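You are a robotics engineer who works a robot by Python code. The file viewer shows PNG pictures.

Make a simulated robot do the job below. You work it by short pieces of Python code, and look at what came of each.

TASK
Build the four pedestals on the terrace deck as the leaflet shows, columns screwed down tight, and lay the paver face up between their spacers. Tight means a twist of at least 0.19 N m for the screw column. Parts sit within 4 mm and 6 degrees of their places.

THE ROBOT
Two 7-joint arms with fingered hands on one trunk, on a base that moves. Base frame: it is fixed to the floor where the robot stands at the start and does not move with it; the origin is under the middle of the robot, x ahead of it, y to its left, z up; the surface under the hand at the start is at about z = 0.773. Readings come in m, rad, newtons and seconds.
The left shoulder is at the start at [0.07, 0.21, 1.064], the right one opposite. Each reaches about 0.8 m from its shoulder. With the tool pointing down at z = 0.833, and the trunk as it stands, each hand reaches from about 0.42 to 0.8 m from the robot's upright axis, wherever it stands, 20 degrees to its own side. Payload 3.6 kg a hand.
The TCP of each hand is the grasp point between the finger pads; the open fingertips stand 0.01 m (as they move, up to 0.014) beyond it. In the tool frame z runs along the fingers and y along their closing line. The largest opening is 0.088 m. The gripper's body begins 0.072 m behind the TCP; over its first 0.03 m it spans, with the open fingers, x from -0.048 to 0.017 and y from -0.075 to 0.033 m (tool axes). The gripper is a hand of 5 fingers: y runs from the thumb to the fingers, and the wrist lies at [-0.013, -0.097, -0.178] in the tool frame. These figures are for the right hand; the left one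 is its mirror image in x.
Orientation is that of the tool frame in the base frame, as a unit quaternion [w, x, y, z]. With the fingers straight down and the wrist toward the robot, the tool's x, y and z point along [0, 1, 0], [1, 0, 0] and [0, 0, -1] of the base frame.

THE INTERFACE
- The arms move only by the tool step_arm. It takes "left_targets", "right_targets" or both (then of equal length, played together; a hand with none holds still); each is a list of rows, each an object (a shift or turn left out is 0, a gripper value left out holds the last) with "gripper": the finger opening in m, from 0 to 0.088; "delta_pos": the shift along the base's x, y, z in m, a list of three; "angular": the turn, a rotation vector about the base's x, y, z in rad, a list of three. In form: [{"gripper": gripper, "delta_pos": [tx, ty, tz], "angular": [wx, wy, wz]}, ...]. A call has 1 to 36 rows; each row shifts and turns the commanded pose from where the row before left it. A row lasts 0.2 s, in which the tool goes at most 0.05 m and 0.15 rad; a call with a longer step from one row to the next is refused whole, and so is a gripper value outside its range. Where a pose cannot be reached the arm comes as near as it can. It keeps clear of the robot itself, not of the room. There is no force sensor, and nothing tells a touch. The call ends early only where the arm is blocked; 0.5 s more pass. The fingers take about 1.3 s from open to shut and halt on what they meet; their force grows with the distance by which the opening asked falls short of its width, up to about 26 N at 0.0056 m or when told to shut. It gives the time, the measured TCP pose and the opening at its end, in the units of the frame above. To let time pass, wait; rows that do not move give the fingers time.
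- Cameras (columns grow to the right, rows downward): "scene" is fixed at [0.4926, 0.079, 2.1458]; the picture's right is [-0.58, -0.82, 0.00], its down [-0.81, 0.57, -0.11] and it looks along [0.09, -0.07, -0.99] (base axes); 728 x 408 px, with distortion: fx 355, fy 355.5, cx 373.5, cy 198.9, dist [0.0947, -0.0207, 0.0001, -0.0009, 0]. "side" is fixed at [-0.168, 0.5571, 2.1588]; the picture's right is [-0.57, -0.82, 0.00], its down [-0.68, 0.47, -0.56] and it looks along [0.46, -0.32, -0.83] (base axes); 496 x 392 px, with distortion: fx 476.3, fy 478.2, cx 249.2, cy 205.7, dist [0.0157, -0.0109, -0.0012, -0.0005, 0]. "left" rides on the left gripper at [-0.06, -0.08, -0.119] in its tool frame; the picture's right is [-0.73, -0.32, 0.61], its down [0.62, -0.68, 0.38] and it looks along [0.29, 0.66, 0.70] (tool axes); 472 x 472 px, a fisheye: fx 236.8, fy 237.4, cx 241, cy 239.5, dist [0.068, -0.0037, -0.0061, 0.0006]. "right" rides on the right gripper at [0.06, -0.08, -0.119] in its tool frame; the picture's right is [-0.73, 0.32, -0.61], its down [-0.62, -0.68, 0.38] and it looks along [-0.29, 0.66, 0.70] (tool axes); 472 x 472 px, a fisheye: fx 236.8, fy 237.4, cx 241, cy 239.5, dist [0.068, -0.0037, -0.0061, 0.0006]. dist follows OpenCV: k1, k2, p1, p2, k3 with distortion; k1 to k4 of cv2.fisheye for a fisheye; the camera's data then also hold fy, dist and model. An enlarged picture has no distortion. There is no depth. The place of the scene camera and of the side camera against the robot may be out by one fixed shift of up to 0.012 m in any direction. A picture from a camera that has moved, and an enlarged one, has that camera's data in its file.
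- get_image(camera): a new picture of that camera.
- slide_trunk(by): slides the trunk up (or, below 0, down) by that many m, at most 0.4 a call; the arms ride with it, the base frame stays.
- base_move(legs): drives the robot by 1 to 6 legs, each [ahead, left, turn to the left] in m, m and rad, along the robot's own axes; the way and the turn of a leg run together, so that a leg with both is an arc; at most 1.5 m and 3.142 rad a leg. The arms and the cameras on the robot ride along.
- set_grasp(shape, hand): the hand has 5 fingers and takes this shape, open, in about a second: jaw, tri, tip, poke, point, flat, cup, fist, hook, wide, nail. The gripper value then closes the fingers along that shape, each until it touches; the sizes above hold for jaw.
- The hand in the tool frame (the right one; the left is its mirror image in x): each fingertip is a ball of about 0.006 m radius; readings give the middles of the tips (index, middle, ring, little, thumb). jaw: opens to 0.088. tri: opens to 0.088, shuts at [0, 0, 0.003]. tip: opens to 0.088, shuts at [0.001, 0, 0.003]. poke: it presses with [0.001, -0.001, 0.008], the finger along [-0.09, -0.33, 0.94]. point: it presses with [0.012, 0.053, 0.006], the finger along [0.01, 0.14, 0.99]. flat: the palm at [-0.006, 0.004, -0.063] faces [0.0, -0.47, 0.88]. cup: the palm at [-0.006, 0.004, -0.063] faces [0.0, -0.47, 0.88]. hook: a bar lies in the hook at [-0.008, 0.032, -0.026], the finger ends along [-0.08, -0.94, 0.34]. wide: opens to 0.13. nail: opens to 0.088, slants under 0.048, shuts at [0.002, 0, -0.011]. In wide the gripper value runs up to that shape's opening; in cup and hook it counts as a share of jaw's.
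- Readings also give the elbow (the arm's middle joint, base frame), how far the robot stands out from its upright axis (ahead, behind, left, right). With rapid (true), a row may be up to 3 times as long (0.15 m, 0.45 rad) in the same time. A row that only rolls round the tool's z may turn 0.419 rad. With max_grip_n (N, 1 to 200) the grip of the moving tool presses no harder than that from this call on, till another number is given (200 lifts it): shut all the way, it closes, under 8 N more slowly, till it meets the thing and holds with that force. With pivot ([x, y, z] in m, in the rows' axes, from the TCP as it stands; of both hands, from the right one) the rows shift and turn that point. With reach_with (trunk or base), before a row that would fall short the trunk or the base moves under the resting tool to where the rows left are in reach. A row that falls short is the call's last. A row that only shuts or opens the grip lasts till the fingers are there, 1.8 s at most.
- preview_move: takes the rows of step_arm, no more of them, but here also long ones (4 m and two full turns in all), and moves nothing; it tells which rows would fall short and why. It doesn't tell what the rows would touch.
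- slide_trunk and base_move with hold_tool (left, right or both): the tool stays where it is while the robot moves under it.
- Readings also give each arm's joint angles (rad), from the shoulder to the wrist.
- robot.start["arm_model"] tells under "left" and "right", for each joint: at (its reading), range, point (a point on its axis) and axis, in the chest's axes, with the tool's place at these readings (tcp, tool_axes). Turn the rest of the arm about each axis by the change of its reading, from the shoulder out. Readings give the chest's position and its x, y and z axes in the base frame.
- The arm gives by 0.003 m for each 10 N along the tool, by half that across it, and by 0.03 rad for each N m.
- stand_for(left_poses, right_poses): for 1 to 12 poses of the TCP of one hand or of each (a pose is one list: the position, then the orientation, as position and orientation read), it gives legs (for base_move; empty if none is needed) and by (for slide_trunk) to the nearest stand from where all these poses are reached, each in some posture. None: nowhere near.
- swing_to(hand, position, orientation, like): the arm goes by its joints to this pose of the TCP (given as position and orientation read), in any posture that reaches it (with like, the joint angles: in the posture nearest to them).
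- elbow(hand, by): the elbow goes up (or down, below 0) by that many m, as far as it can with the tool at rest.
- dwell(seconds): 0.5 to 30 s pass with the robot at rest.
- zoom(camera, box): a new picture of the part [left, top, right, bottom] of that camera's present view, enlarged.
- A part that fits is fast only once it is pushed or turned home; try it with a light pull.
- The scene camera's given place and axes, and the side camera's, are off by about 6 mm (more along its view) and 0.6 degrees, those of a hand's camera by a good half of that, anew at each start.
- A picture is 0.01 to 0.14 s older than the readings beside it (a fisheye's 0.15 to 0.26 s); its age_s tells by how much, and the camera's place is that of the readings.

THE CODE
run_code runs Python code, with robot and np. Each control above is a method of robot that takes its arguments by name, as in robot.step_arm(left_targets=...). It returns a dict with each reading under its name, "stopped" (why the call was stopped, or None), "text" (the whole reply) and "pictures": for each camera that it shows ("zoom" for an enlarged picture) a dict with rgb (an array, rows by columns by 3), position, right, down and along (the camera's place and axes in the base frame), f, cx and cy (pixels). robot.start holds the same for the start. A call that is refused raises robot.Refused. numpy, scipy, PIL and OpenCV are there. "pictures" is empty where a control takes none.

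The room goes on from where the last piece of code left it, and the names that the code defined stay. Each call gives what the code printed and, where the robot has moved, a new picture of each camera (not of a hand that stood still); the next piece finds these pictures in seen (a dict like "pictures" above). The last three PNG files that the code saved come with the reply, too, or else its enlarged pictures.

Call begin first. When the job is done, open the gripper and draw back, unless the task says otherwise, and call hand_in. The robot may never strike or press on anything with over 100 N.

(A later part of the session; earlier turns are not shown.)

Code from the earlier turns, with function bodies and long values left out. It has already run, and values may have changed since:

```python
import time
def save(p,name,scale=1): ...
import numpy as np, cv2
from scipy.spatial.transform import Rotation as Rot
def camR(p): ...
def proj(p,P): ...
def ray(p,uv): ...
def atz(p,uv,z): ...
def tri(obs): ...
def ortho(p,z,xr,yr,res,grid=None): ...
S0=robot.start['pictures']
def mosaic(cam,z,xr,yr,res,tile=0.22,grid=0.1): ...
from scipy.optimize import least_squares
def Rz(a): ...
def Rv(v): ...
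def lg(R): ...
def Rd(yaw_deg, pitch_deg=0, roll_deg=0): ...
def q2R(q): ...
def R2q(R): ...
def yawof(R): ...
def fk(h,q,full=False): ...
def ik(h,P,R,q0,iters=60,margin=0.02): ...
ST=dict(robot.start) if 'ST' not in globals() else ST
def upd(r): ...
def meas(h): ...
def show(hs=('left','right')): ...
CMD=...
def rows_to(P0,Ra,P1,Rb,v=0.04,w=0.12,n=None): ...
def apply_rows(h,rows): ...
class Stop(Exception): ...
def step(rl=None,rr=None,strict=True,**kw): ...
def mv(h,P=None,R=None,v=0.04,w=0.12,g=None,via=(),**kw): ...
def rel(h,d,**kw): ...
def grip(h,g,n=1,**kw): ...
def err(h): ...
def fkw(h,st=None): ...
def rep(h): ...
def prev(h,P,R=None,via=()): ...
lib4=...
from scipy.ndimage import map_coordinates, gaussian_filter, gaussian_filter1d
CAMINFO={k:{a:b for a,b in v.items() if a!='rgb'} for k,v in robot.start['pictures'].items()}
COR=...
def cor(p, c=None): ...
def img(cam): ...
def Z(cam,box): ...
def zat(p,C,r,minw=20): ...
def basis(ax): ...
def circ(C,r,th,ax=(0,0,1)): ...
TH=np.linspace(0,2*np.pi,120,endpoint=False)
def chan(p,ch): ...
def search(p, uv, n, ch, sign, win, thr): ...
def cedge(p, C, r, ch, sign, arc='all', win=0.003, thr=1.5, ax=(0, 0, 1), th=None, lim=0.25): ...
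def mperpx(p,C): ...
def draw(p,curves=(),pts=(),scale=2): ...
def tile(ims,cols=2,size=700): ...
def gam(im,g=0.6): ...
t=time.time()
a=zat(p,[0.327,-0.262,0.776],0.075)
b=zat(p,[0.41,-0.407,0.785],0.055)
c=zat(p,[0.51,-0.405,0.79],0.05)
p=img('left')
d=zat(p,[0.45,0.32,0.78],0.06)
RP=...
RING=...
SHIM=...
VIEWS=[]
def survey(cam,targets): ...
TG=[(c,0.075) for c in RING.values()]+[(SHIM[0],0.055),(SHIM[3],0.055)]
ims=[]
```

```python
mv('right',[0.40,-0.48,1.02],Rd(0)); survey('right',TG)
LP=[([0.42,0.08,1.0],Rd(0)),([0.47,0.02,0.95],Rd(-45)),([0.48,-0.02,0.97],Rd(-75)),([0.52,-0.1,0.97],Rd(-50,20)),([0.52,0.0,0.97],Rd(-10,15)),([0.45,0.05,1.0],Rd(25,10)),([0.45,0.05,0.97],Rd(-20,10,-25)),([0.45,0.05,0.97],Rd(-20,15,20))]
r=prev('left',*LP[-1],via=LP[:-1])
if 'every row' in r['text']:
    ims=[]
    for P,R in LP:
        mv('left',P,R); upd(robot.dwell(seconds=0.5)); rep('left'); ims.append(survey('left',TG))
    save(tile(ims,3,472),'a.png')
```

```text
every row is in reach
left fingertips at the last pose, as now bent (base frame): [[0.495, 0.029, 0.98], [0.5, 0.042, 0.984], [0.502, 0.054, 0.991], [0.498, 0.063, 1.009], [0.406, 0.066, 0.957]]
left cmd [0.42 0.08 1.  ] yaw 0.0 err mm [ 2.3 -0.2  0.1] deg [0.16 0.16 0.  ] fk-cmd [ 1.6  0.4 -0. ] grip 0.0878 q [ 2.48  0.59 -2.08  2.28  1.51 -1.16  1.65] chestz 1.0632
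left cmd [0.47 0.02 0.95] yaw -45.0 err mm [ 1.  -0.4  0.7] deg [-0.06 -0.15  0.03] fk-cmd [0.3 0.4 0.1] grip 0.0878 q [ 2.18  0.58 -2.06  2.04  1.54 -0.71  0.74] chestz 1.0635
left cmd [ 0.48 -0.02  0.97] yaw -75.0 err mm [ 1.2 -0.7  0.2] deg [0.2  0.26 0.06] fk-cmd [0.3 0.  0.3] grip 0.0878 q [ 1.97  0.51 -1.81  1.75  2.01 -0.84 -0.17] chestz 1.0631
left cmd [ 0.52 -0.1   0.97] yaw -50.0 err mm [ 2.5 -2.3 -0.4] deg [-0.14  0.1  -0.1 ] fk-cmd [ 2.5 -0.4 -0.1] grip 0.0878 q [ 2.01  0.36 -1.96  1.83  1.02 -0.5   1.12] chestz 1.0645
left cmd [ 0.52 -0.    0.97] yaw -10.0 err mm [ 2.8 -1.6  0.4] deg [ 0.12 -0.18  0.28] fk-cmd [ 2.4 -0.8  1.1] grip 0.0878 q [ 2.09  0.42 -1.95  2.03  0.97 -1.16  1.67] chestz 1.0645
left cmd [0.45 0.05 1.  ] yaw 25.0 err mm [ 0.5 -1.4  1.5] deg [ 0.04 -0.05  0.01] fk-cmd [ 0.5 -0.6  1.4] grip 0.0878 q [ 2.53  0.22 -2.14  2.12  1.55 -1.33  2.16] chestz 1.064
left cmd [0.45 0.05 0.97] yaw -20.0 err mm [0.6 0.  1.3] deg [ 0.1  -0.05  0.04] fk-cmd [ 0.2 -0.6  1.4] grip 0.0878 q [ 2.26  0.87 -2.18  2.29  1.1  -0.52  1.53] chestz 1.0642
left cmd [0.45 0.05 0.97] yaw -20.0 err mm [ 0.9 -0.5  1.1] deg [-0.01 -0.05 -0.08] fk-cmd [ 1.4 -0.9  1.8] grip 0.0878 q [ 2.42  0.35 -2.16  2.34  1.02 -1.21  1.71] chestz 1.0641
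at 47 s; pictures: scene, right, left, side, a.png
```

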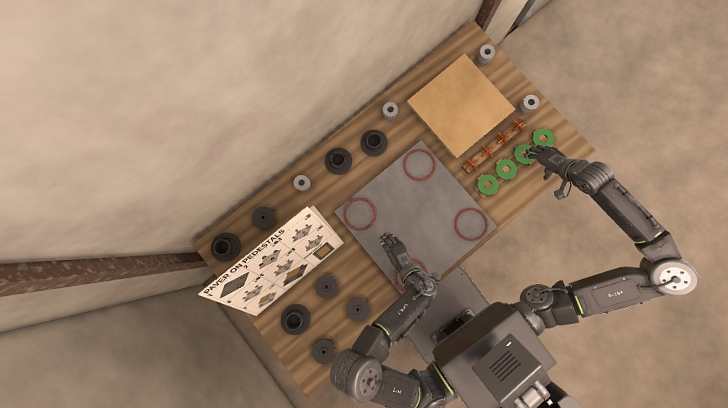

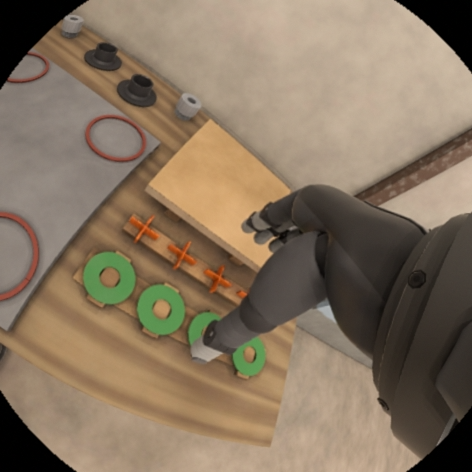

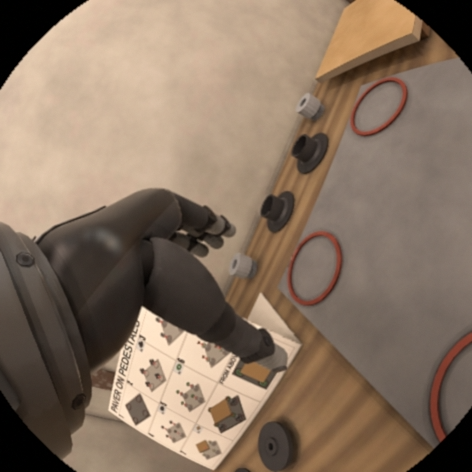

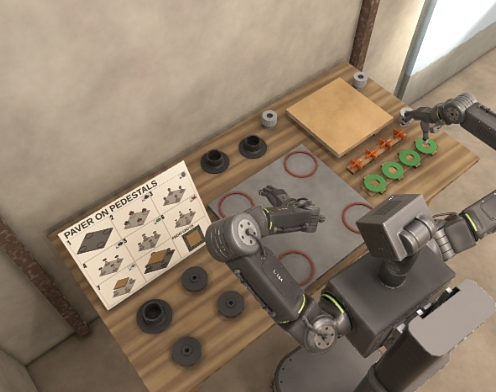

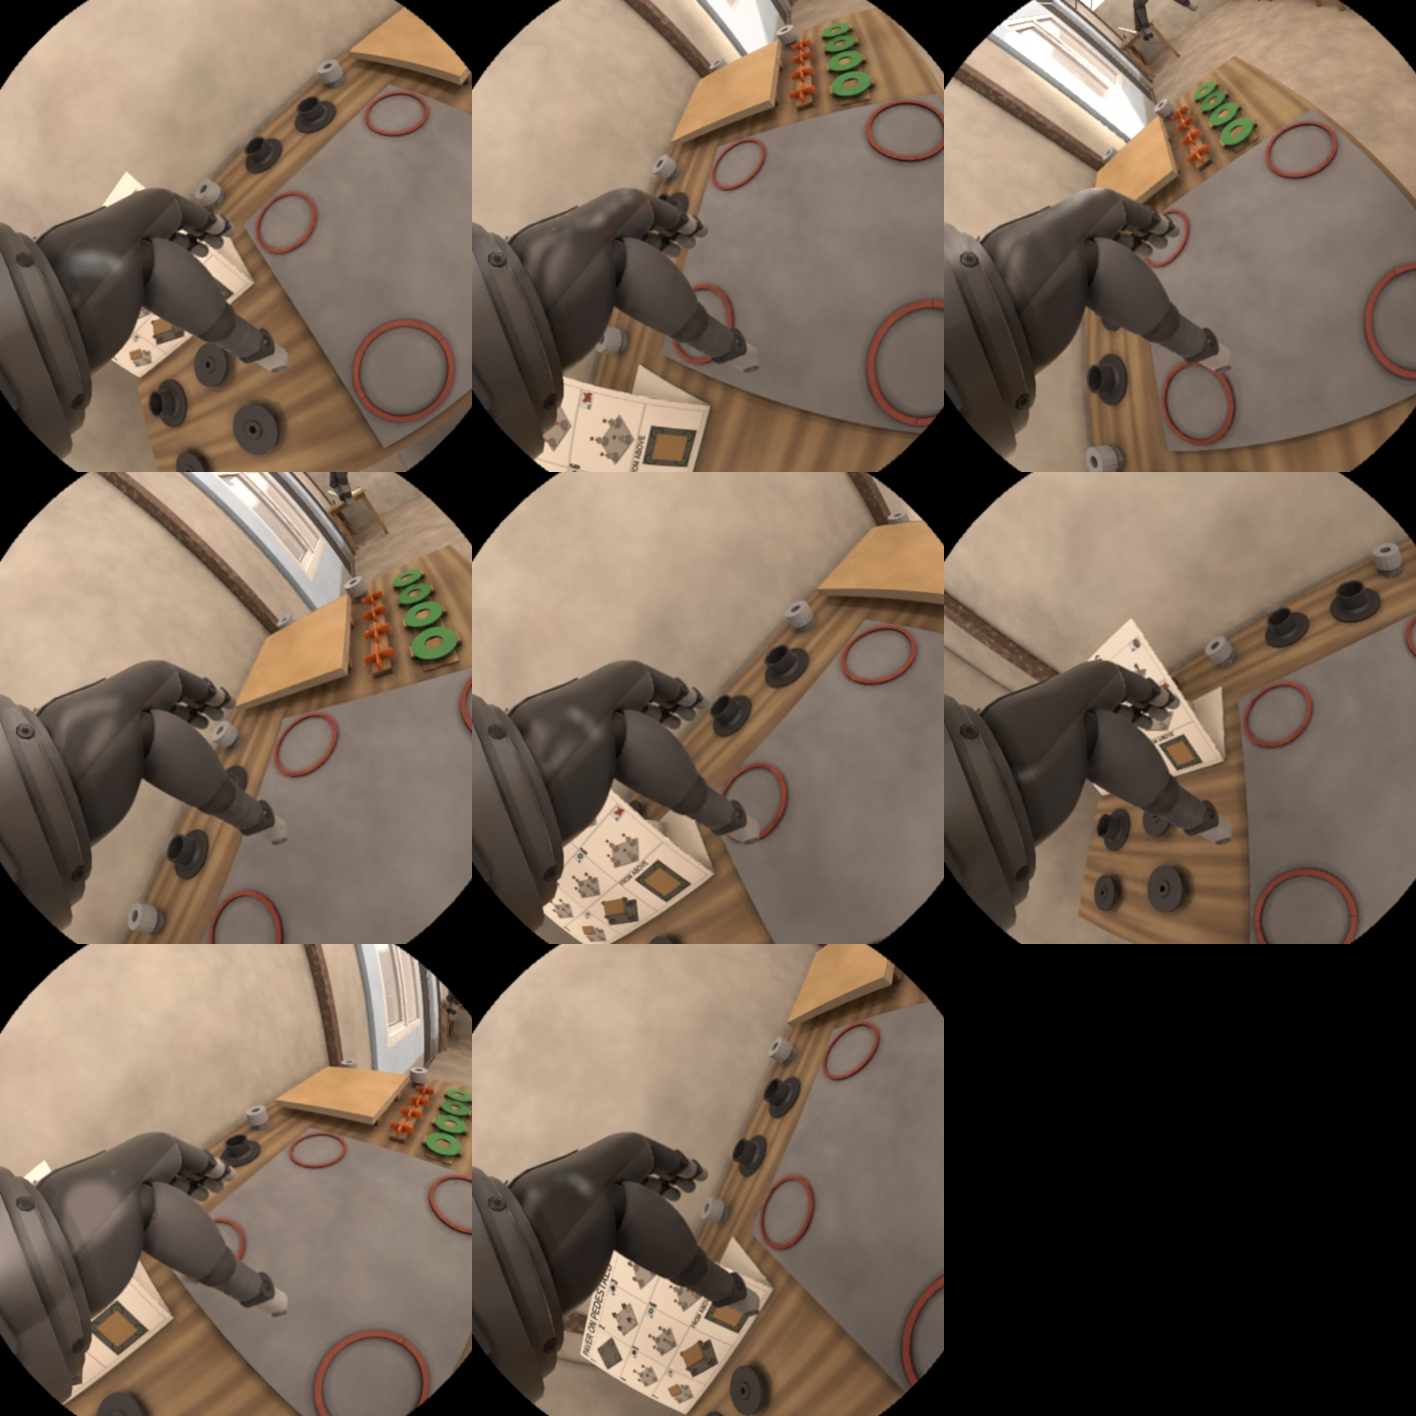

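```python
import scipy.sparse as sp
G0=np.r_[np.ravel([c[:2] for c in RING.values()]),0.773,0.003,0.0625,0.055, np.ravel([c[:2] for c in SHIM]),0.78,0.002,0.039,0.016, 0,0]
def feats(G):
    F=[]
    for i in range(4):
        x,y=G[2*i:2*i+2]; z,h,ro,ri=G[8:12]
        F+=[([x,y,z+h],ro,'rg',-1,'far'),([x,y,z],ro,'rg',-1,'near'),([x,y,z+h],ri,'rg',1,'near'),([x,y,z],ri,'rg',1,'far')]
    for i in range(4):
        x,y=G[12+2*i:14+2*i]; z,h,ro,ri=G[20:24]
        F+=[([x,y,z],ro,'gr',-1,'far'),([x,y,z-h],ro,'gr',-1,'near'),([x,y,z],ri,'gr',1,'near')]
    return F
NV=len(VIEWS); camid={'scene':0,'side':1,'left':2,'right':3}
X=np.r_[G0,np.zeros(24+6*NV)]; NG=len(G0)
def vc(X,i):
    p=VIEWS[i][0]; k=camid[p['cam']]
    return X[NG+6*k:NG+6*k+6]+X[NG+24+6*i:NG+30+6*i]
def collect(X,win):
    O=[]; F=feats(X)
    for i,(p,zs) in enumerate(VIEWS):
        for q in [p]+zs:
            if q is p and p['cam'] in('scene','side'): continue
            qq=cor(q,vc(X,i)); items=[]
            for j,(C,r,ch,sg,arc) in enumerate(F):
                d=np.array(C)-qq['position']
                if d@qq['along']/np.linalg.norm(d)<0.35: continue
                mpp=mperpx(qq,C)
                if mpp>0.0021: continue
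                chan(q,ch); qq['_'+ch]=q['_'+ch]
                th,m,n,mpp=cedge(qq,C,r,ch,sg,arc,win,thr=5,th=TH[::2])
                if len(th)>5: items.append((j,th,m,n))
            if items: O.append((i,q,np.concatenate([np.full(len(a[1]),a[0]) for a in items]),*[np.concatenate([a[k] for a in items]) for k in (1,2,3)]))
    return O
def res_one(X,o,F=None):
    i,q,j,th,m,n=o
    F=F or feats(X); C=np.array([f[0] for f in F])[j]; r=np.array([f[1] for f in F])[j]
    P=C+r[:,None]*np.c_[np.cos(th),np.sin(th),0*th]
    uv=proj(cor(q,vc(X,i)),P)
    if 'dist' not in q: uv=uv+X[24]
    else: uv=uv+X[25]
    return ((uv-m)*n).sum(1)*(1 if 'dist' in q else 0.5)
def solve(X,O,fs,iters=3):
    for it in range(iters):
        H=np.zeros((len(X),len(X))); g=np.zeros(len(X)); tot=[]
        for o in O:
            i=o[0]; k=camid[VIEWS[i][0]['cam']]; r0=res_one(X,o); idx=list(range(NG))+list(range(NG+24+6*i,NG+30+6*i)); J=[]
            for a in idx:
                Xp=X.copy(); Xp[a]+=1e-6; J.append((res_one(Xp,o)-r0)/1e-6)
            J=np.array(J).T; J=np.c_[J,J[:,-6:]]; idx+=list(range(NG+6*k,NG+6*k+6))
            w=1/(1+(r0/fs)**2)**2/0.6**2
            H[np.ix_(idx,idx)]+=J.T@(J*w[:,None]); g[idx]+=J.T@(w*r0); tot.append(r0)
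        sig=np.r_[np.full(NG,1.),np.tile([0.012]*3+[0.012]*3,2),np.tile([0.003]*3+[0.006]*3,2)]
        for p,_ in VIEWS: sig=np.r_[sig,[1e-5]*6 if p['cam'] in('scene','side') else [0.0008]*3+[0.002]*3]
        X0=np.r_[G0,np.zeros(len(X)-NG)]
        H+=np.diag(1/sig**2); g+=(X-X0)/sig**2
        X=X-np.linalg.solve(H,g)
    tot=np.concatenate(tot); print(len(tot),'med',np.median(np.abs(tot)))
    return X
t=time.time()
for win,fs in [(0.012,8),(0.006,3),(0.003,1),(0.002,0.7)]:
    O=collect(X,win); X=solve(X,O,fs)
    print(X[:NG],time.time()-t)
for c,k in camid.items(): print(c,X[NG+6*k:NG+6*k+3]*1000,np.degrees(X[NG+6*k+3:NG+6*k+6]))
for i,(p,_) in enumerate(VIEWS): print(p['cam'],(X[NG+24+6*i:NG+27+6*i]*1000).round(2),np.degrees(X[NG+27+6*i:NG+30+6*i]).round(2), [round(float(np.median(np.abs(res_one(X,o)))),2) for o in O if o[0]==i])
```

```text
3524 med 1.1974276255198113
[ 0.6285  0.0674  0.6494 -0.2406  0.3223  0.0462  0.343  -0.2615  0.7775  0.0035  0.0622  0.055   0.4261 -0.4116  0.4333 -0.5086  0.4398 -0.6066
  0.4448 -0.7024  0.7757  0.0018  0.0389  0.0142 -0.384  -0.4236] 10.84829044342041
7450 med 0.14877032109463972
[ 0.6247  0.0651  0.648  -0.2389  0.3208  0.0421  0.3439 -0.2621  0.78    0.0035  0.0628  0.0556  0.4279 -0.411   0.4351 -0.5058  0.4424 -0.6007
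  0.4496 -0.6954  0.7763  0.0032  0.0398  0.0158 -0.0403 -0.4293] 18.21608281135559
8431 med 0.11139382667192467
[ 0.6245  0.0655  0.6479 -0.2383  0.3207  0.0422  0.3441 -0.2617  0.7802  0.0036  0.0627  0.0557  0.4283 -0.4106  0.4355 -0.5053  0.4428 -0.5999
  0.4502 -0.6945  0.7761  0.0033  0.04    0.0162 -0.23   -0.4518] 26.266186952590942
8325 med 0.10243709382863357
[ 0.6245  0.0655  0.6479 -0.2382  0.3207  0.0421  0.3442 -0.2617  0.7801  0.0036  0.0627  0.0557  0.4284 -0.4106  0.4357 -0.5052  0.443  -0.5998
  0.4503 -0.6944  0.776   0.0033  0.0399  0.0162 -0.1779 -0.4329] 32.35371732711792
scene [ -7.9702  -8.1892 -14.2204] [-0.3087  0.1422  0.014 ]
side [-2.2455 -6.4489 -3.5971] [-0.1283 -0.0682  0.1953]
left [1.2668 1.4963 2.6013] [-0.3191  0.1047 -0.0581]
right [ 1.2158  1.8616 -1.8938] [ 0.1691 -0.204  -0.1771]
scene [-0. -0. -0.] [-0.  0.  0.] [0.15, 0.1, 0.09, 0.13, 0.13, 0.13]
side [-0. -0. -0.] [-0. -0.  0.] [0.05, 0.07, 0.12, 0.13, 0.12, 0.08]
left [-0.06  0.3   0.16] [-0.04 -0.   -0.05] [0.15, 0.09]
right [-0.79  0.54  0.04] [0.09 0.04 0.  ] [0.14, 0.07, 0.11]
right [-0.33  0.28 -0.75] [ 0.02 -0.03  0.01] [0.14, 0.09, 0.08]
right [ 0.98 -0.12 -0.72] [-0.05  0.    0.09] [0.12, 0.09, 0.06]
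right [-0.32 -0.05  0.28] [-0.02 -0.01 -0.08] [0.09, 0.05, 0.05]
right [0.9  0.19 0.04] [ 0.14  0.05 -0.07] [0.09, 0.07, 0.1, 0.09]
right [ 0.25 -0.32 -0.03] [-0.02  0.08  0.04] [0.19, 0.17, 0.14]
right [-0.38 -0.19  0.67] [ 0.03 -0.11 -0.01] [0.15, 0.07]
right [ 0.61 -0.06  0.46] [ 0.04  0.05 -0.  ] [0.13, 0.09, 0.08]
right [-0.58  0.83 -0.98] [-0.    0.05  0.02] [0.11, 0.06]
right [-0.22 -0.97  0.86] [-0.21 -0.15 -0.02] [0.13, 0.1, 0.14, 0.11]
left [ 0.09 -0.13  0.11] [-0.04  0.07  0.03] [0.12, 0.08]
left [-0.29 -0.75  0.29] [0.03 0.04 0.03] [0.12, 0.07, 0.11]
left [ 0.41  0.09 -1.01] [ 0.06 -0.06 -0.04] [0.09, 0.07, 0.1, 0.1, 0.1, 0.09]
left [ 0.43 -0.08 -0.19] [ 0.12 -0.03  0.02] [0.11, 0.07]
left [-0.45  0.34  0.88] [0.02 0.05 0.04] [0.06, 0.07]
left [ 0.02  0.3  -0.5 ] [-0.05 -0.01 -0.04] [0.11, 0.06]
left [ 0.04  0.22 -0.13] [-0.11 -0.08 -0.02] [0.11, 0.07, 0.1]
left [-0.11 -0.17  0.57] [-0.03  0.04  0.03] [0.09, 0.08]
at 47 s; pictures: none, as the robot has not moved
```

```python
for c,k in camid.items(): COR[c]=X[NG+6*k:NG+6*k+6].copy()
CALX=X.copy()
for h in ['left','right']:
    out={k:[] for k in ['cmd','read','fk']}; giv=[]
    for i,(p,_) in enumerate(VIEWS):
        if p['cam']!=h: continue
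        q=cor(p,vc(X,i)); Pc=q['position']; Rc=camR(q)
        st=p['st']
        for k,(P,R) in {'cmd':p['cmd'][h],'read':(np.array(st[h+'_position']),q2R(st[h+'_orientation'])),'fk':fkw(h,st)}.items():
            out[k].append((R.T@(Pc-P),Rc@R))
        P,R=np.array(st[h+'_position']),q2R(st[h+'_orientation']); giv.append(R.T@(p['raw'][0]-P))
    print(h,'given cam in read tool frame',np.mean(giv,0),np.std(giv,0)*1000)
    for k,v in out.items():
        T=np.array([a[0] for a in v]); Rm=Rot.from_matrix(np.array([a[1] for a in v])).mean().as_matrix()
        E=np.degrees([lg(a[1]@Rm.T) for a in v])
        # TCP scatter implied
        tcp=np.array([a[0]-a[1].T@(Rm@T.mean(0)) for a in v])
        print(' ',k,T.mean(0),'sd mm',(T.std(0)*1000).round(2),'sd deg',E.std(0).round(2),'tcp sd',(tcp.std(0)*1000).round(2))
```

```text
left given cam in read tool frame [-0.0604 -0.0794 -0.1194] [0.6102 0.7202 0.4945]
  cmd [-0.0596 -0.0775 -0.1165] sd mm [0.88 0.71 0.65] sd deg [0.09 0.13 0.08] tcp sd [0.7  0.71 0.61]
  read [-0.0596 -0.0791 -0.1162] sd mm [0.56 0.45 0.38] sd deg [0.07 0.06 0.06] tcp sd [0.58 0.48 0.41]
  fk [-0.0599 -0.0787 -0.1161] sd mm [0.45 0.59 0.36] sd deg [0.09 0.04 0.08] tcp sd [0.47 0.53 0.31]
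right given cam in read tool frame [ 0.0603 -0.0795 -0.1192] [0.6542 1.104  0.6818]
  cmd [ 0.058  -0.0816 -0.1207] sd mm [0.92 0.67 0.88] sd deg [0.11 0.08 0.15] tcp sd [0.89 0.69 0.92]
  read [ 0.0588 -0.0816 -0.1206] sd mm [0.47 0.87 0.37] sd deg [0.13 0.08 0.05] tcp sd [0.55 0.69 0.43]
  fk [ 0.0581 -0.0813 -0.1203] sd mm [0.51 0.59 0.56] sd deg [0.09 0.05 0.03] tcp sd [0.55 0.65 0.57]
at 47 s; pictures: none, as the robot has not moved
```

```python
lib5=r'''
def cor(p,c=None):
    q=dict(p); raw=p.get('raw')
    if raw is None: raw=(np.asarray(p['position'],float),camR(p)); q['raw']=raw
    if 'c0' not in q: q['c0']=(p['cx'],p['cy'])
    o=-0.43 if 'dist' in p else -0.2
    q['cx'],q['cy']=q['c0'][0]+o,q['c0'][1]+o
    c=COR[p['cam']] if c is None else c
    R=Rv(c[3:])@raw[1]
    q['position']=raw[0]+raw[1].T@c[:3]; q['right'],q['down'],q['along']=R
    return q
'''
open('lib5.py','w').write(lib5); exec(lib5)
VP=[[cor(q,vc(X,i)) for q in [p]+zs] for i,(p,zs) in enumerate(VIEWS)]
DZ=X[8]
for i,k in enumerate(RING): RING[k]=np.r_[X[2*i:2*i+2],DZ]
SHIM=[np.r_[X[12+2*i:14+2*i],X[20]] for i in range(4)]
TYAW=np.degrees(np.arctan2(*(RING['FL']+RING['FR']-RING['NL']-RING['NR'])[1::-1])); print('table yaw',TYAW)
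mv('left',[0.66,0.02,0.87],Rd(-10,25),via=[([0.6,0.02,0.97],Rd(-10,15))]); upd(robot.dwell(seconds=0.5)); rep('left')
p=img('left'); PL1=p
a=zat(p,[0.84,0.015,0.78],0.065); b=zat(p,[0.86,0.18,0.79],0.05); c=zat(p,[0.88,-0.265,0.79],0.05); d=zat(p,[0.82,-0.14,0.78],0.065)
ZL1=[a,b,c,d]
save(tile([gam(x,0.7) for x in ZL1]),'a.png')
```

```text
table yaw 4.417308731863262
left cmd [0.66 0.02 0.87] yaw -10.0 err mm [ 2.9 -0.3  1.8] deg [0.11 0.15 0.21] fk-cmd [ 0.4 -0.2  2.7] grip 0.0879 q [ 1.84  0.3  -2.18  1.57  0.5  -0.82  1.84] chestz 1.0666
at 50 s; pictures: scene, left, side, a.png
```

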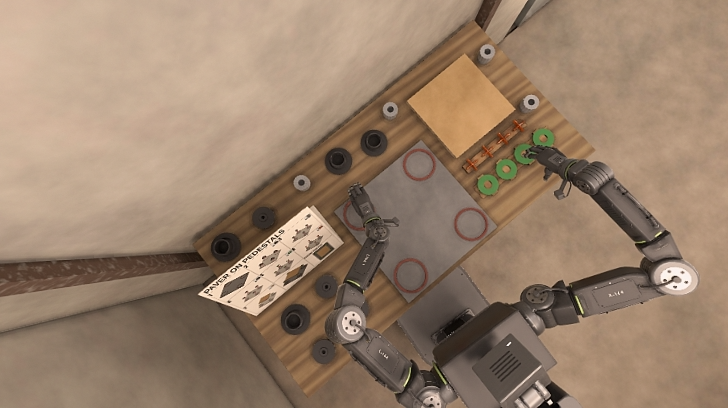

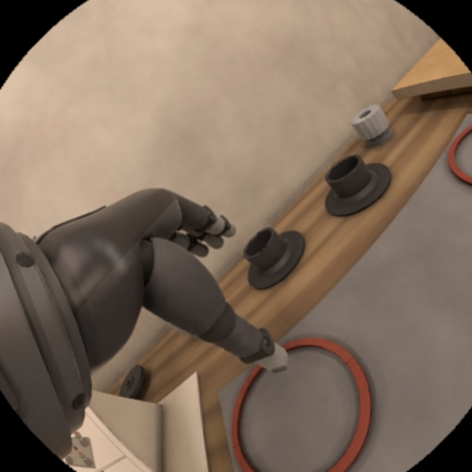

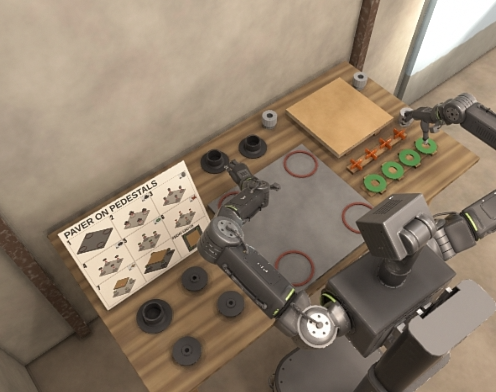

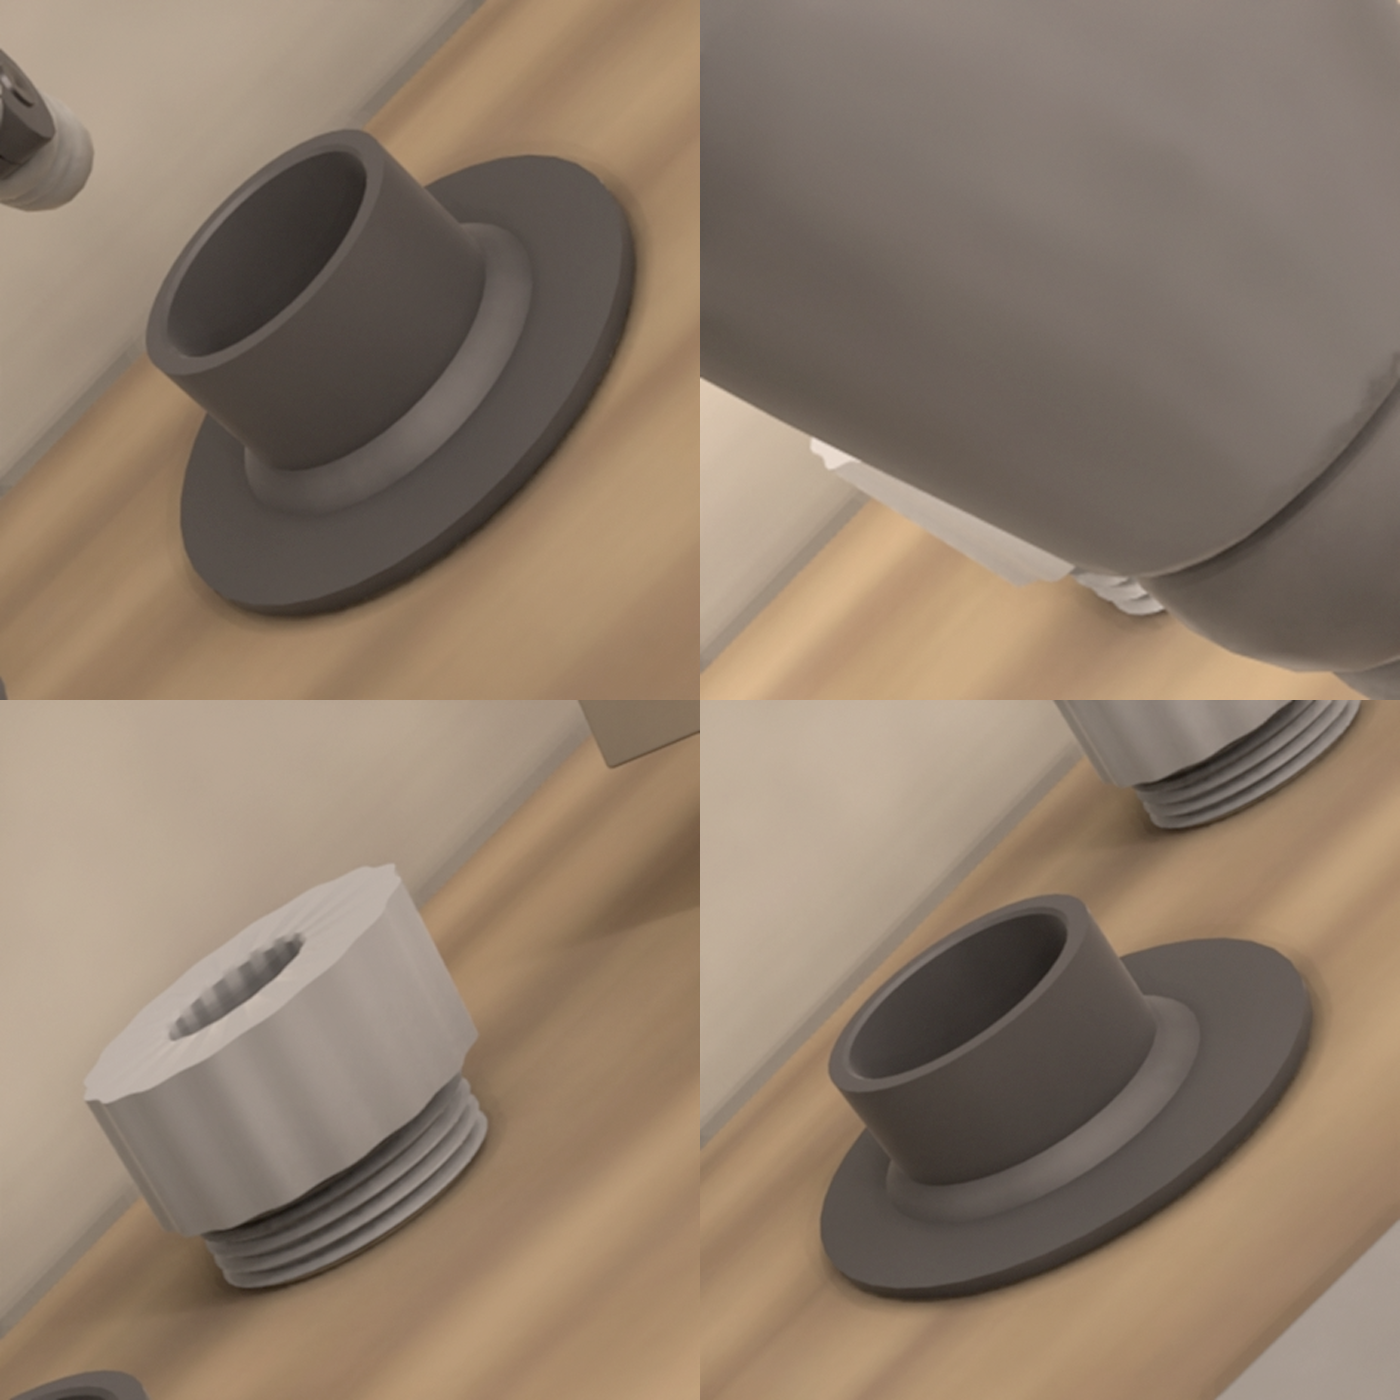

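```python
lib6=r'''
def look(p,C,half=0.06,n=700,up=(0,0,1)):
    C=np.asarray(C,float); d=C-p['position']; L=np.linalg.norm(d); d=d/L
    up=np.array(up,float)
    if abs(d@up)>0.93: up=np.array([1.,0,0])
    r=np.cross(d,up); r/=np.linalg.norm(r); dn=np.cross(d,r); f=n/2/half*L
    q={'position':p['position'],'right':r,'down':dn,'along':d,'f':f,'cx':(n-1)/2,'cy':(n-1)/2}
    u,v=np.meshgrid(np.arange(n),np.arange(n)); D=ray(q,np.c_[u.ravel(),v.ravel()])
    uv=proj(p,p['position']+D).astype(np.float32)
    q['rgb']=cv2.remap(np.asarray(p['rgb']).astype(np.uint8),uv[:,0].reshape(n,n),uv[:,1].reshape(n,n),cv2.INTER_CUBIC)
    return q
def fit(model,x0,pics,free=None,wins=(0.005,0.002,0.001),thr=1.5,sig=None,verbose=True,ret=False,mask=None):
    # model(x)-> list of (C,r,chan,sign,arc[,axis])
    x=np.array(x0,float); free=list(range(len(x))) if free is None else list(free)
    for win in wins:
        O=[]
        for ip,p in enumerate(pics):
            for j,f in enumerate(model(x)):
                ax=f[5] if len(f)>5 else (0,0,1)
                th,m,n,mpp=cedge(p,f[0],f[1],f[2],f[3],f[4],win,thr=thr,ax=ax)
                if mask is not None and len(th):
                    k=mask(p,m); th,m,n=th[k],m[k],n[k]
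                if len(th)>2: O.append((ip,j,th,m,n,mpp))
        def res(v,split=False):
            y=x.copy(); y[free]=v; F=model(y); out=[]
            for ip,j,th,m,n,mpp in O:
                f=F[j]; ax=f[5] if len(f)>5 else (0,0,1)
                out.append(((proj(pics[ip],circ(f[0],f[1],th,ax))-m)*n).sum(1)*mpp)
            if split: return out
            if sig is not None: out.append((v-np.array(x0)[free])/np.array(sig)[free]*0.0003)
            return np.concatenate(out)
        for fs in (win/3,win/8):
            s=least_squares(res,x[free],loss='cauchy',f_scale=max(fs,0.00015),x_scale=0.001); x[free]=s.x
    rs=res(x[free],True); allr=np.concatenate(rs)
    if verbose: print('fit',x,'n',len(allr),'inl',int((np.abs(allr)<0.0005).sum()),'med mm %.2f'%(1000*np.median(np.abs(allr))))
    if ret: return x,O,rs
    return x
def overlay(model,x,p,C,half=0.07,n=700,g=0.7):
    q=look(p,C,half,n); q['rgb']=gam(q,g)
    return draw(q,[circ(f[0],f[1],TH[::2],f[5] if len(f)>5 else (0,0,1)) for f in model(x)],scale=1)
'''
open('lib6.py','w').write(lib6); exec(lib6)
ps=img('scene'); pd=img('side')
def mbase(x):
    X_,Y_,z,Rf,tf,H,ro,ri=x
    return [([X_,Y_,z+tf],Rf,'rb',1,'far'),([X_,Y_,z],Rf,'rb',1,'near'),([X_,Y_,z+H],ri,'log',1,'all'),([X_,Y_,z+H],ro,'log',0,'all')]
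C=np.array([0.85,0.015,0.77]); pb=[zat(ps,C,0.08),zat(pd,C,0.08),ZL1[0]]
xb=fit(mbase,[0.85,0.015,0.76,0.054,0.005,0.04,0.03,0.025],pb,wins=(0.008,0.004,0.002,0.001),thr=0.7)
save(tile([overlay(mbase,xb,p,xb[:3]+[0,0,0.02]) for p in pb]+[look(ZL1[2],[0.88,-0.265,0.79],0.05)]),'a.png')
```

```text
fit [0.8478 0.0135 0.7629 0.0545 0.0038 0.0397 0.025  0.025 ] n 706 inl 632 med mm 0.14
at 50 s; pictures: a.png
```

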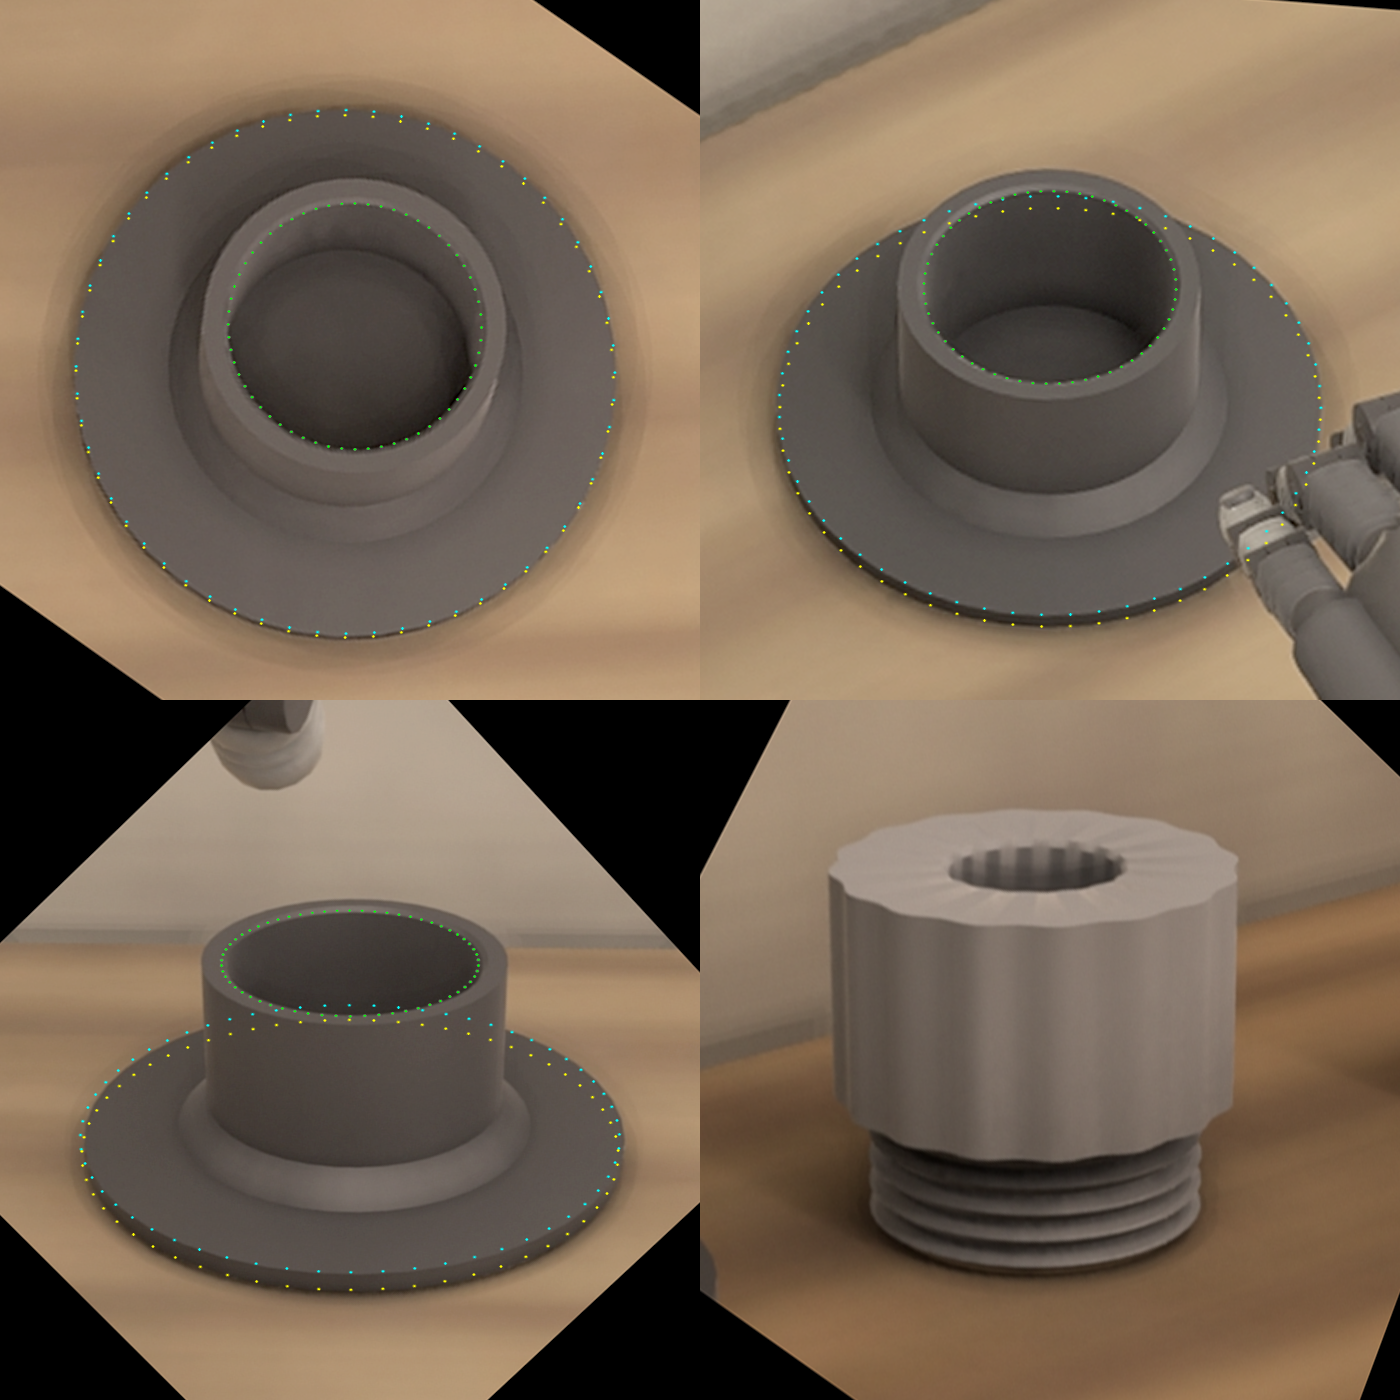

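```python
TZ=0.7625
def mbase(x):
    X_,Y_,z=x[:3]
    return [([X_,Y_,z+0.004],0.0547,'rb',1,'far'),([X_,Y_,z],0.0547,'rb',1,'near'),([X_,Y_,z+0.04],0.025,'log',1,'all')]
def mcolf(x):
    X_,Y_,z,H,ro,ri,rt=x
    return [([X_,Y_,z+H],ri,'log',1,'all'),([X_,Y_,z+H],ro,'rb',1,'far'),([X_,Y_,z+H],ro,'log',-1,'near'),([X_,Y_,z],rt,'rb',1,'near')]
def mheadf(x):
    X_,Y_,z,ro,t,hb,rb,rh=x
    return [([X_,Y_,z],ro,'rb',1,'far'),([X_,Y_,z-t],ro,'rb',1,'near'),([X_,Y_,z+hb],rb,'log',-1,'all'),([X_,Y_,z+hb],rh,'log',1,'all')]
def from_map(x,y,z):
    # point read in the first map (raw scene camera, z=0.773) -> corrected, at height z
    uv=proj(S0['scene'],[x,y,0.773]); return atz(ps,uv-0.43,z)[0]
BASES=[];ims=[]
for xy in [(0.824,0.012),(0.803,-0.143),(0.425,0.480),(0.795,0.545)]:
    C=from_map(*xy,TZ); pb=[zat(ps,C,0.08),zat(pd,C,0.08)]
    x=fit(mbase,C,pb[:1] if xy[1]>0.5 else pb,free=[0,1] if xy[1]>0.5 else None,wins=(0.008,0.004,0.002,0.001),thr=0.7); BASES.append(x)
    ims.append(overlay(mbase,x,pb[0],x,n=350))
COLS=[]
for xy in [(0.838,0.180),(0.877,-0.275),(0.841,-0.727),(0.575,-0.741)]:
    C=from_map(*xy,TZ+0.058); pb=[zat(ps,C,0.08),zat(pd,C,0.08)]
    if xy[1]==-0.275: pb.append(ZL1[2])
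    x=fit(mcolf,[C[0],C[1],TZ,0.058,0.029,0.012,0.0235],pb,free=None if len(pb)==3 else [0,1,3,4,5],wins=(0.006,0.003,0.002,0.001),thr=0.7); COLS.append(x)
    ims.append(overlay(mcolf,x,pb[-1],x[:3]+[0,0,0.03],n=350))
HEADS=[]
for C in [from_map(0.454,0.323,0.78),from_map(0.271,0.46,0.78),atz(ps,[357.5,308],0.78)[0],from_map(0.809,0.374,0.78)]:
    pb=[zat(ps,C,0.08)]+([zat(pd,C,0.08)] if C[0]<0.7 else [])
    x=fit(mheadf,[C[0],C[1],0.78,0.042,0.008,0.003,0.014,0.005],pb,free=None if len(pb)==2 else [0,1,3],wins=(0.006,0.003,0.002,0.001),thr=0.5); HEADS.append(x)
    ims.append(overlay(mheadf,x,pb[-1],x[:3],n=350))
save(tile(ims,4,350),'a.png')
```

```text
fit [0.8477 0.0136 0.7627] n 305 inl 297 med mm 0.08
fit [ 0.8267 -0.1456  0.7625] n 307 inl 285 med mm 0.08
fit [0.4409 0.4886 0.7624] n 319 inl 305 med mm 0.12
fit [0.8185 0.5562 0.7625] n 159 inl 152 med mm 0.10
fit [0.8479 0.179  0.7625 0.0563 0.0289 0.0123 0.0235] n 198 inl 179 med mm 0.09
fit [ 0.8871 -0.2673  0.7636  0.0517  0.0289  0.0124  0.0244] n 582 inl 536 med mm 0.10
fit [ 0.853  -0.7104  0.7625  0.0529  0.029   0.0124  0.0235] n 363 inl 318 med mm 0.16
fit [ 0.5921 -0.7227  0.7625  0.0533  0.029   0.0124  0.0235] n 316 inl 278 med mm 0.12
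fit [0.4716 0.3256 0.7822 0.0418 0.0082 0.0025 0.0139 0.0065] n 606 inl 606 med mm 0.08
fit [0.2874 0.4614 0.783  0.0417 0.0094 0.0019 0.0139 0.0066] n 605 inl 605 med mm 0.07
fit [0.3368 0.2765 0.7816 0.0418 0.0079 0.0025 0.0139 0.0066] n 350 inl 346 med mm 0.06
fit [0.8284 0.3769 0.78   0.0419 0.008  0.003  0.014  0.005 ] n 233 inl 231 med mm 0.08
at 50 s; pictures: a.png
```

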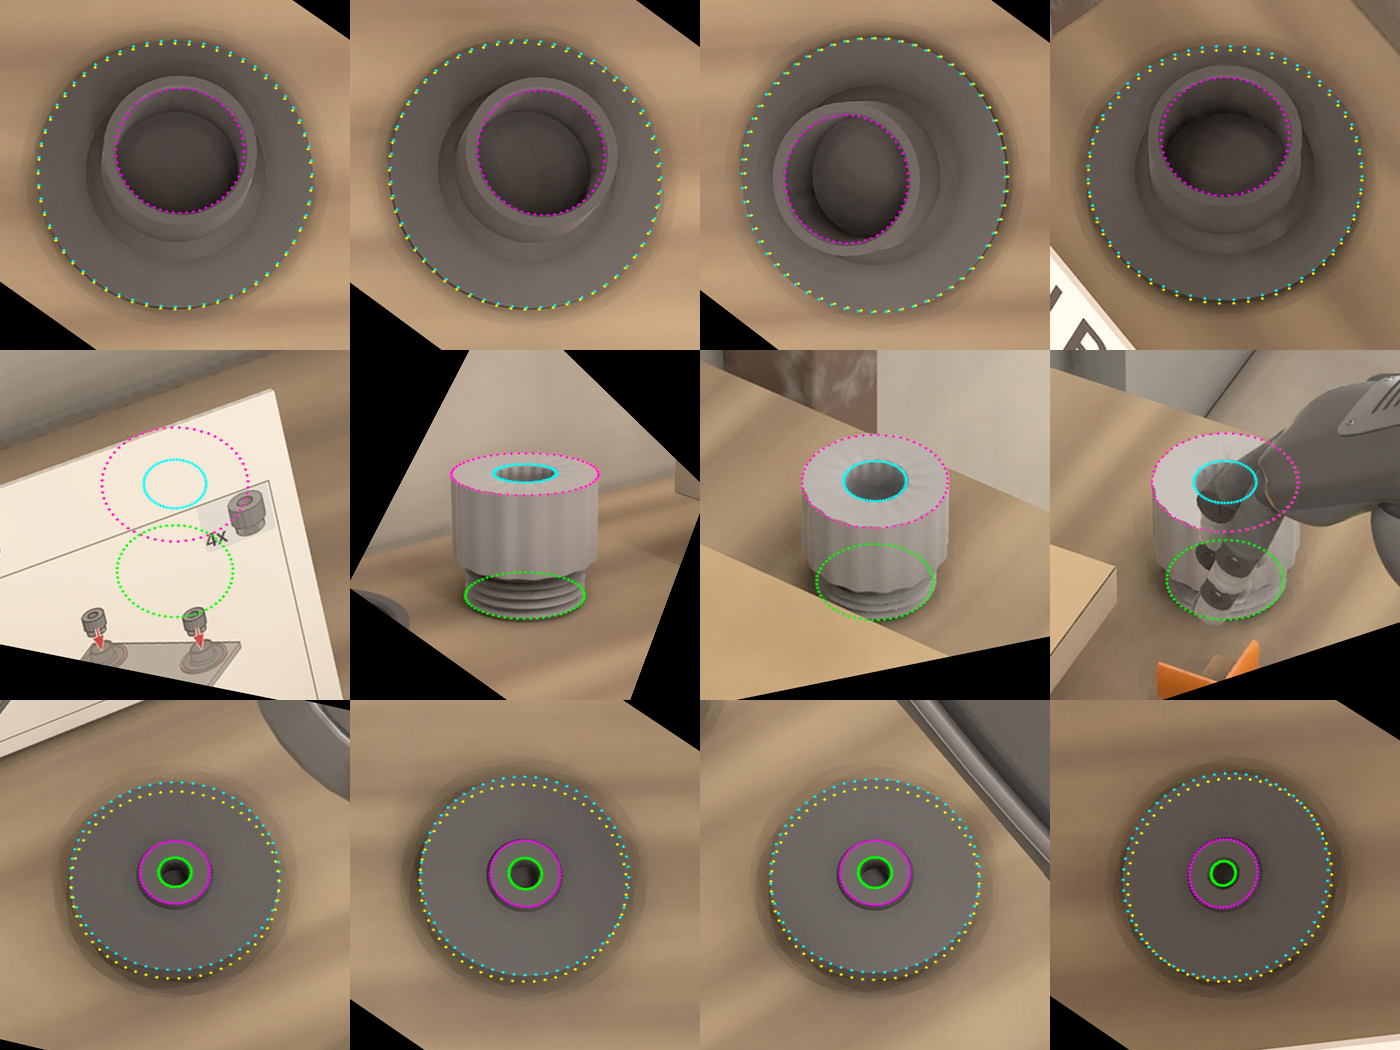

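```python
for c in COLS: c[2]=TZ
COLS[0][:2]=fit(mcolf,[*COLS[0][:2],TZ,0.053,0.029,0.0124,0.0235],[zat(ps,COLS[0][:3],0.08)],free=[0,1],wins=(0.003,0.001),thr=0.7)[:2]
DC=np.mean(list(RING.values()),0); TR=Rz(np.radians(TYAW))
def T2W(u,v,z): return np.r_[(DC+TR@[u,v,0])[:2],z]
def W2T(P): return np.r_[(TR.T@(np.asarray(P)-DC))[:2],P[2]]
print(DC,[W2T(r) for r in RING.values()])
print([W2T(b[:3]) for b in BASES],[W2T(b[:3]) for b in COLS],[W2T(b[:3]) for b in HEADS])
q1=Z('scene',[180,170,370,330]); q2=Z('side',[30,130,240,330]); save(q1,'a.png',2); save(q2,'b.png',2)
save(tile([VP[5][0],VP[4][0],VP[6][0],VP[-3][0]],2,944),'c.png')
```

```text
fit [0.8486 0.1793 0.7625 0.053  0.029  0.0124 0.0235] n 173 inl 153 med mm 0.08
[ 0.4843 -0.0981  0.7801] [array([0.1523, 0.1523, 0.7801]), array([ 0.1523, -0.1523,  0.7801]), array([-0.1523,  0.1524,  0.7801]), array([-0.1523, -0.1524,  0.7801])]
[array([0.3709, 0.0834, 0.7627]), array([ 0.3377, -0.0738,  0.7625]), array([0.0019, 0.5882, 0.7624]), array([0.3836, 0.6266, 0.7625])] [array([0.3845, 0.2485, 0.7625]), array([ 0.3885, -0.1997,  0.7625]), array([ 0.3204, -0.6389,  0.7625]), array([ 0.0593, -0.6311,  0.7625])] [array([0.02  , 0.4234, 0.7822]), array([-0.1532,  0.573 ,  0.783 ]), array([-0.1183,  0.3848,  0.7816]), array([0.3796, 0.4471, 0.78  ])]
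at 50 s; pictures: a.png, b.png, c.png
```

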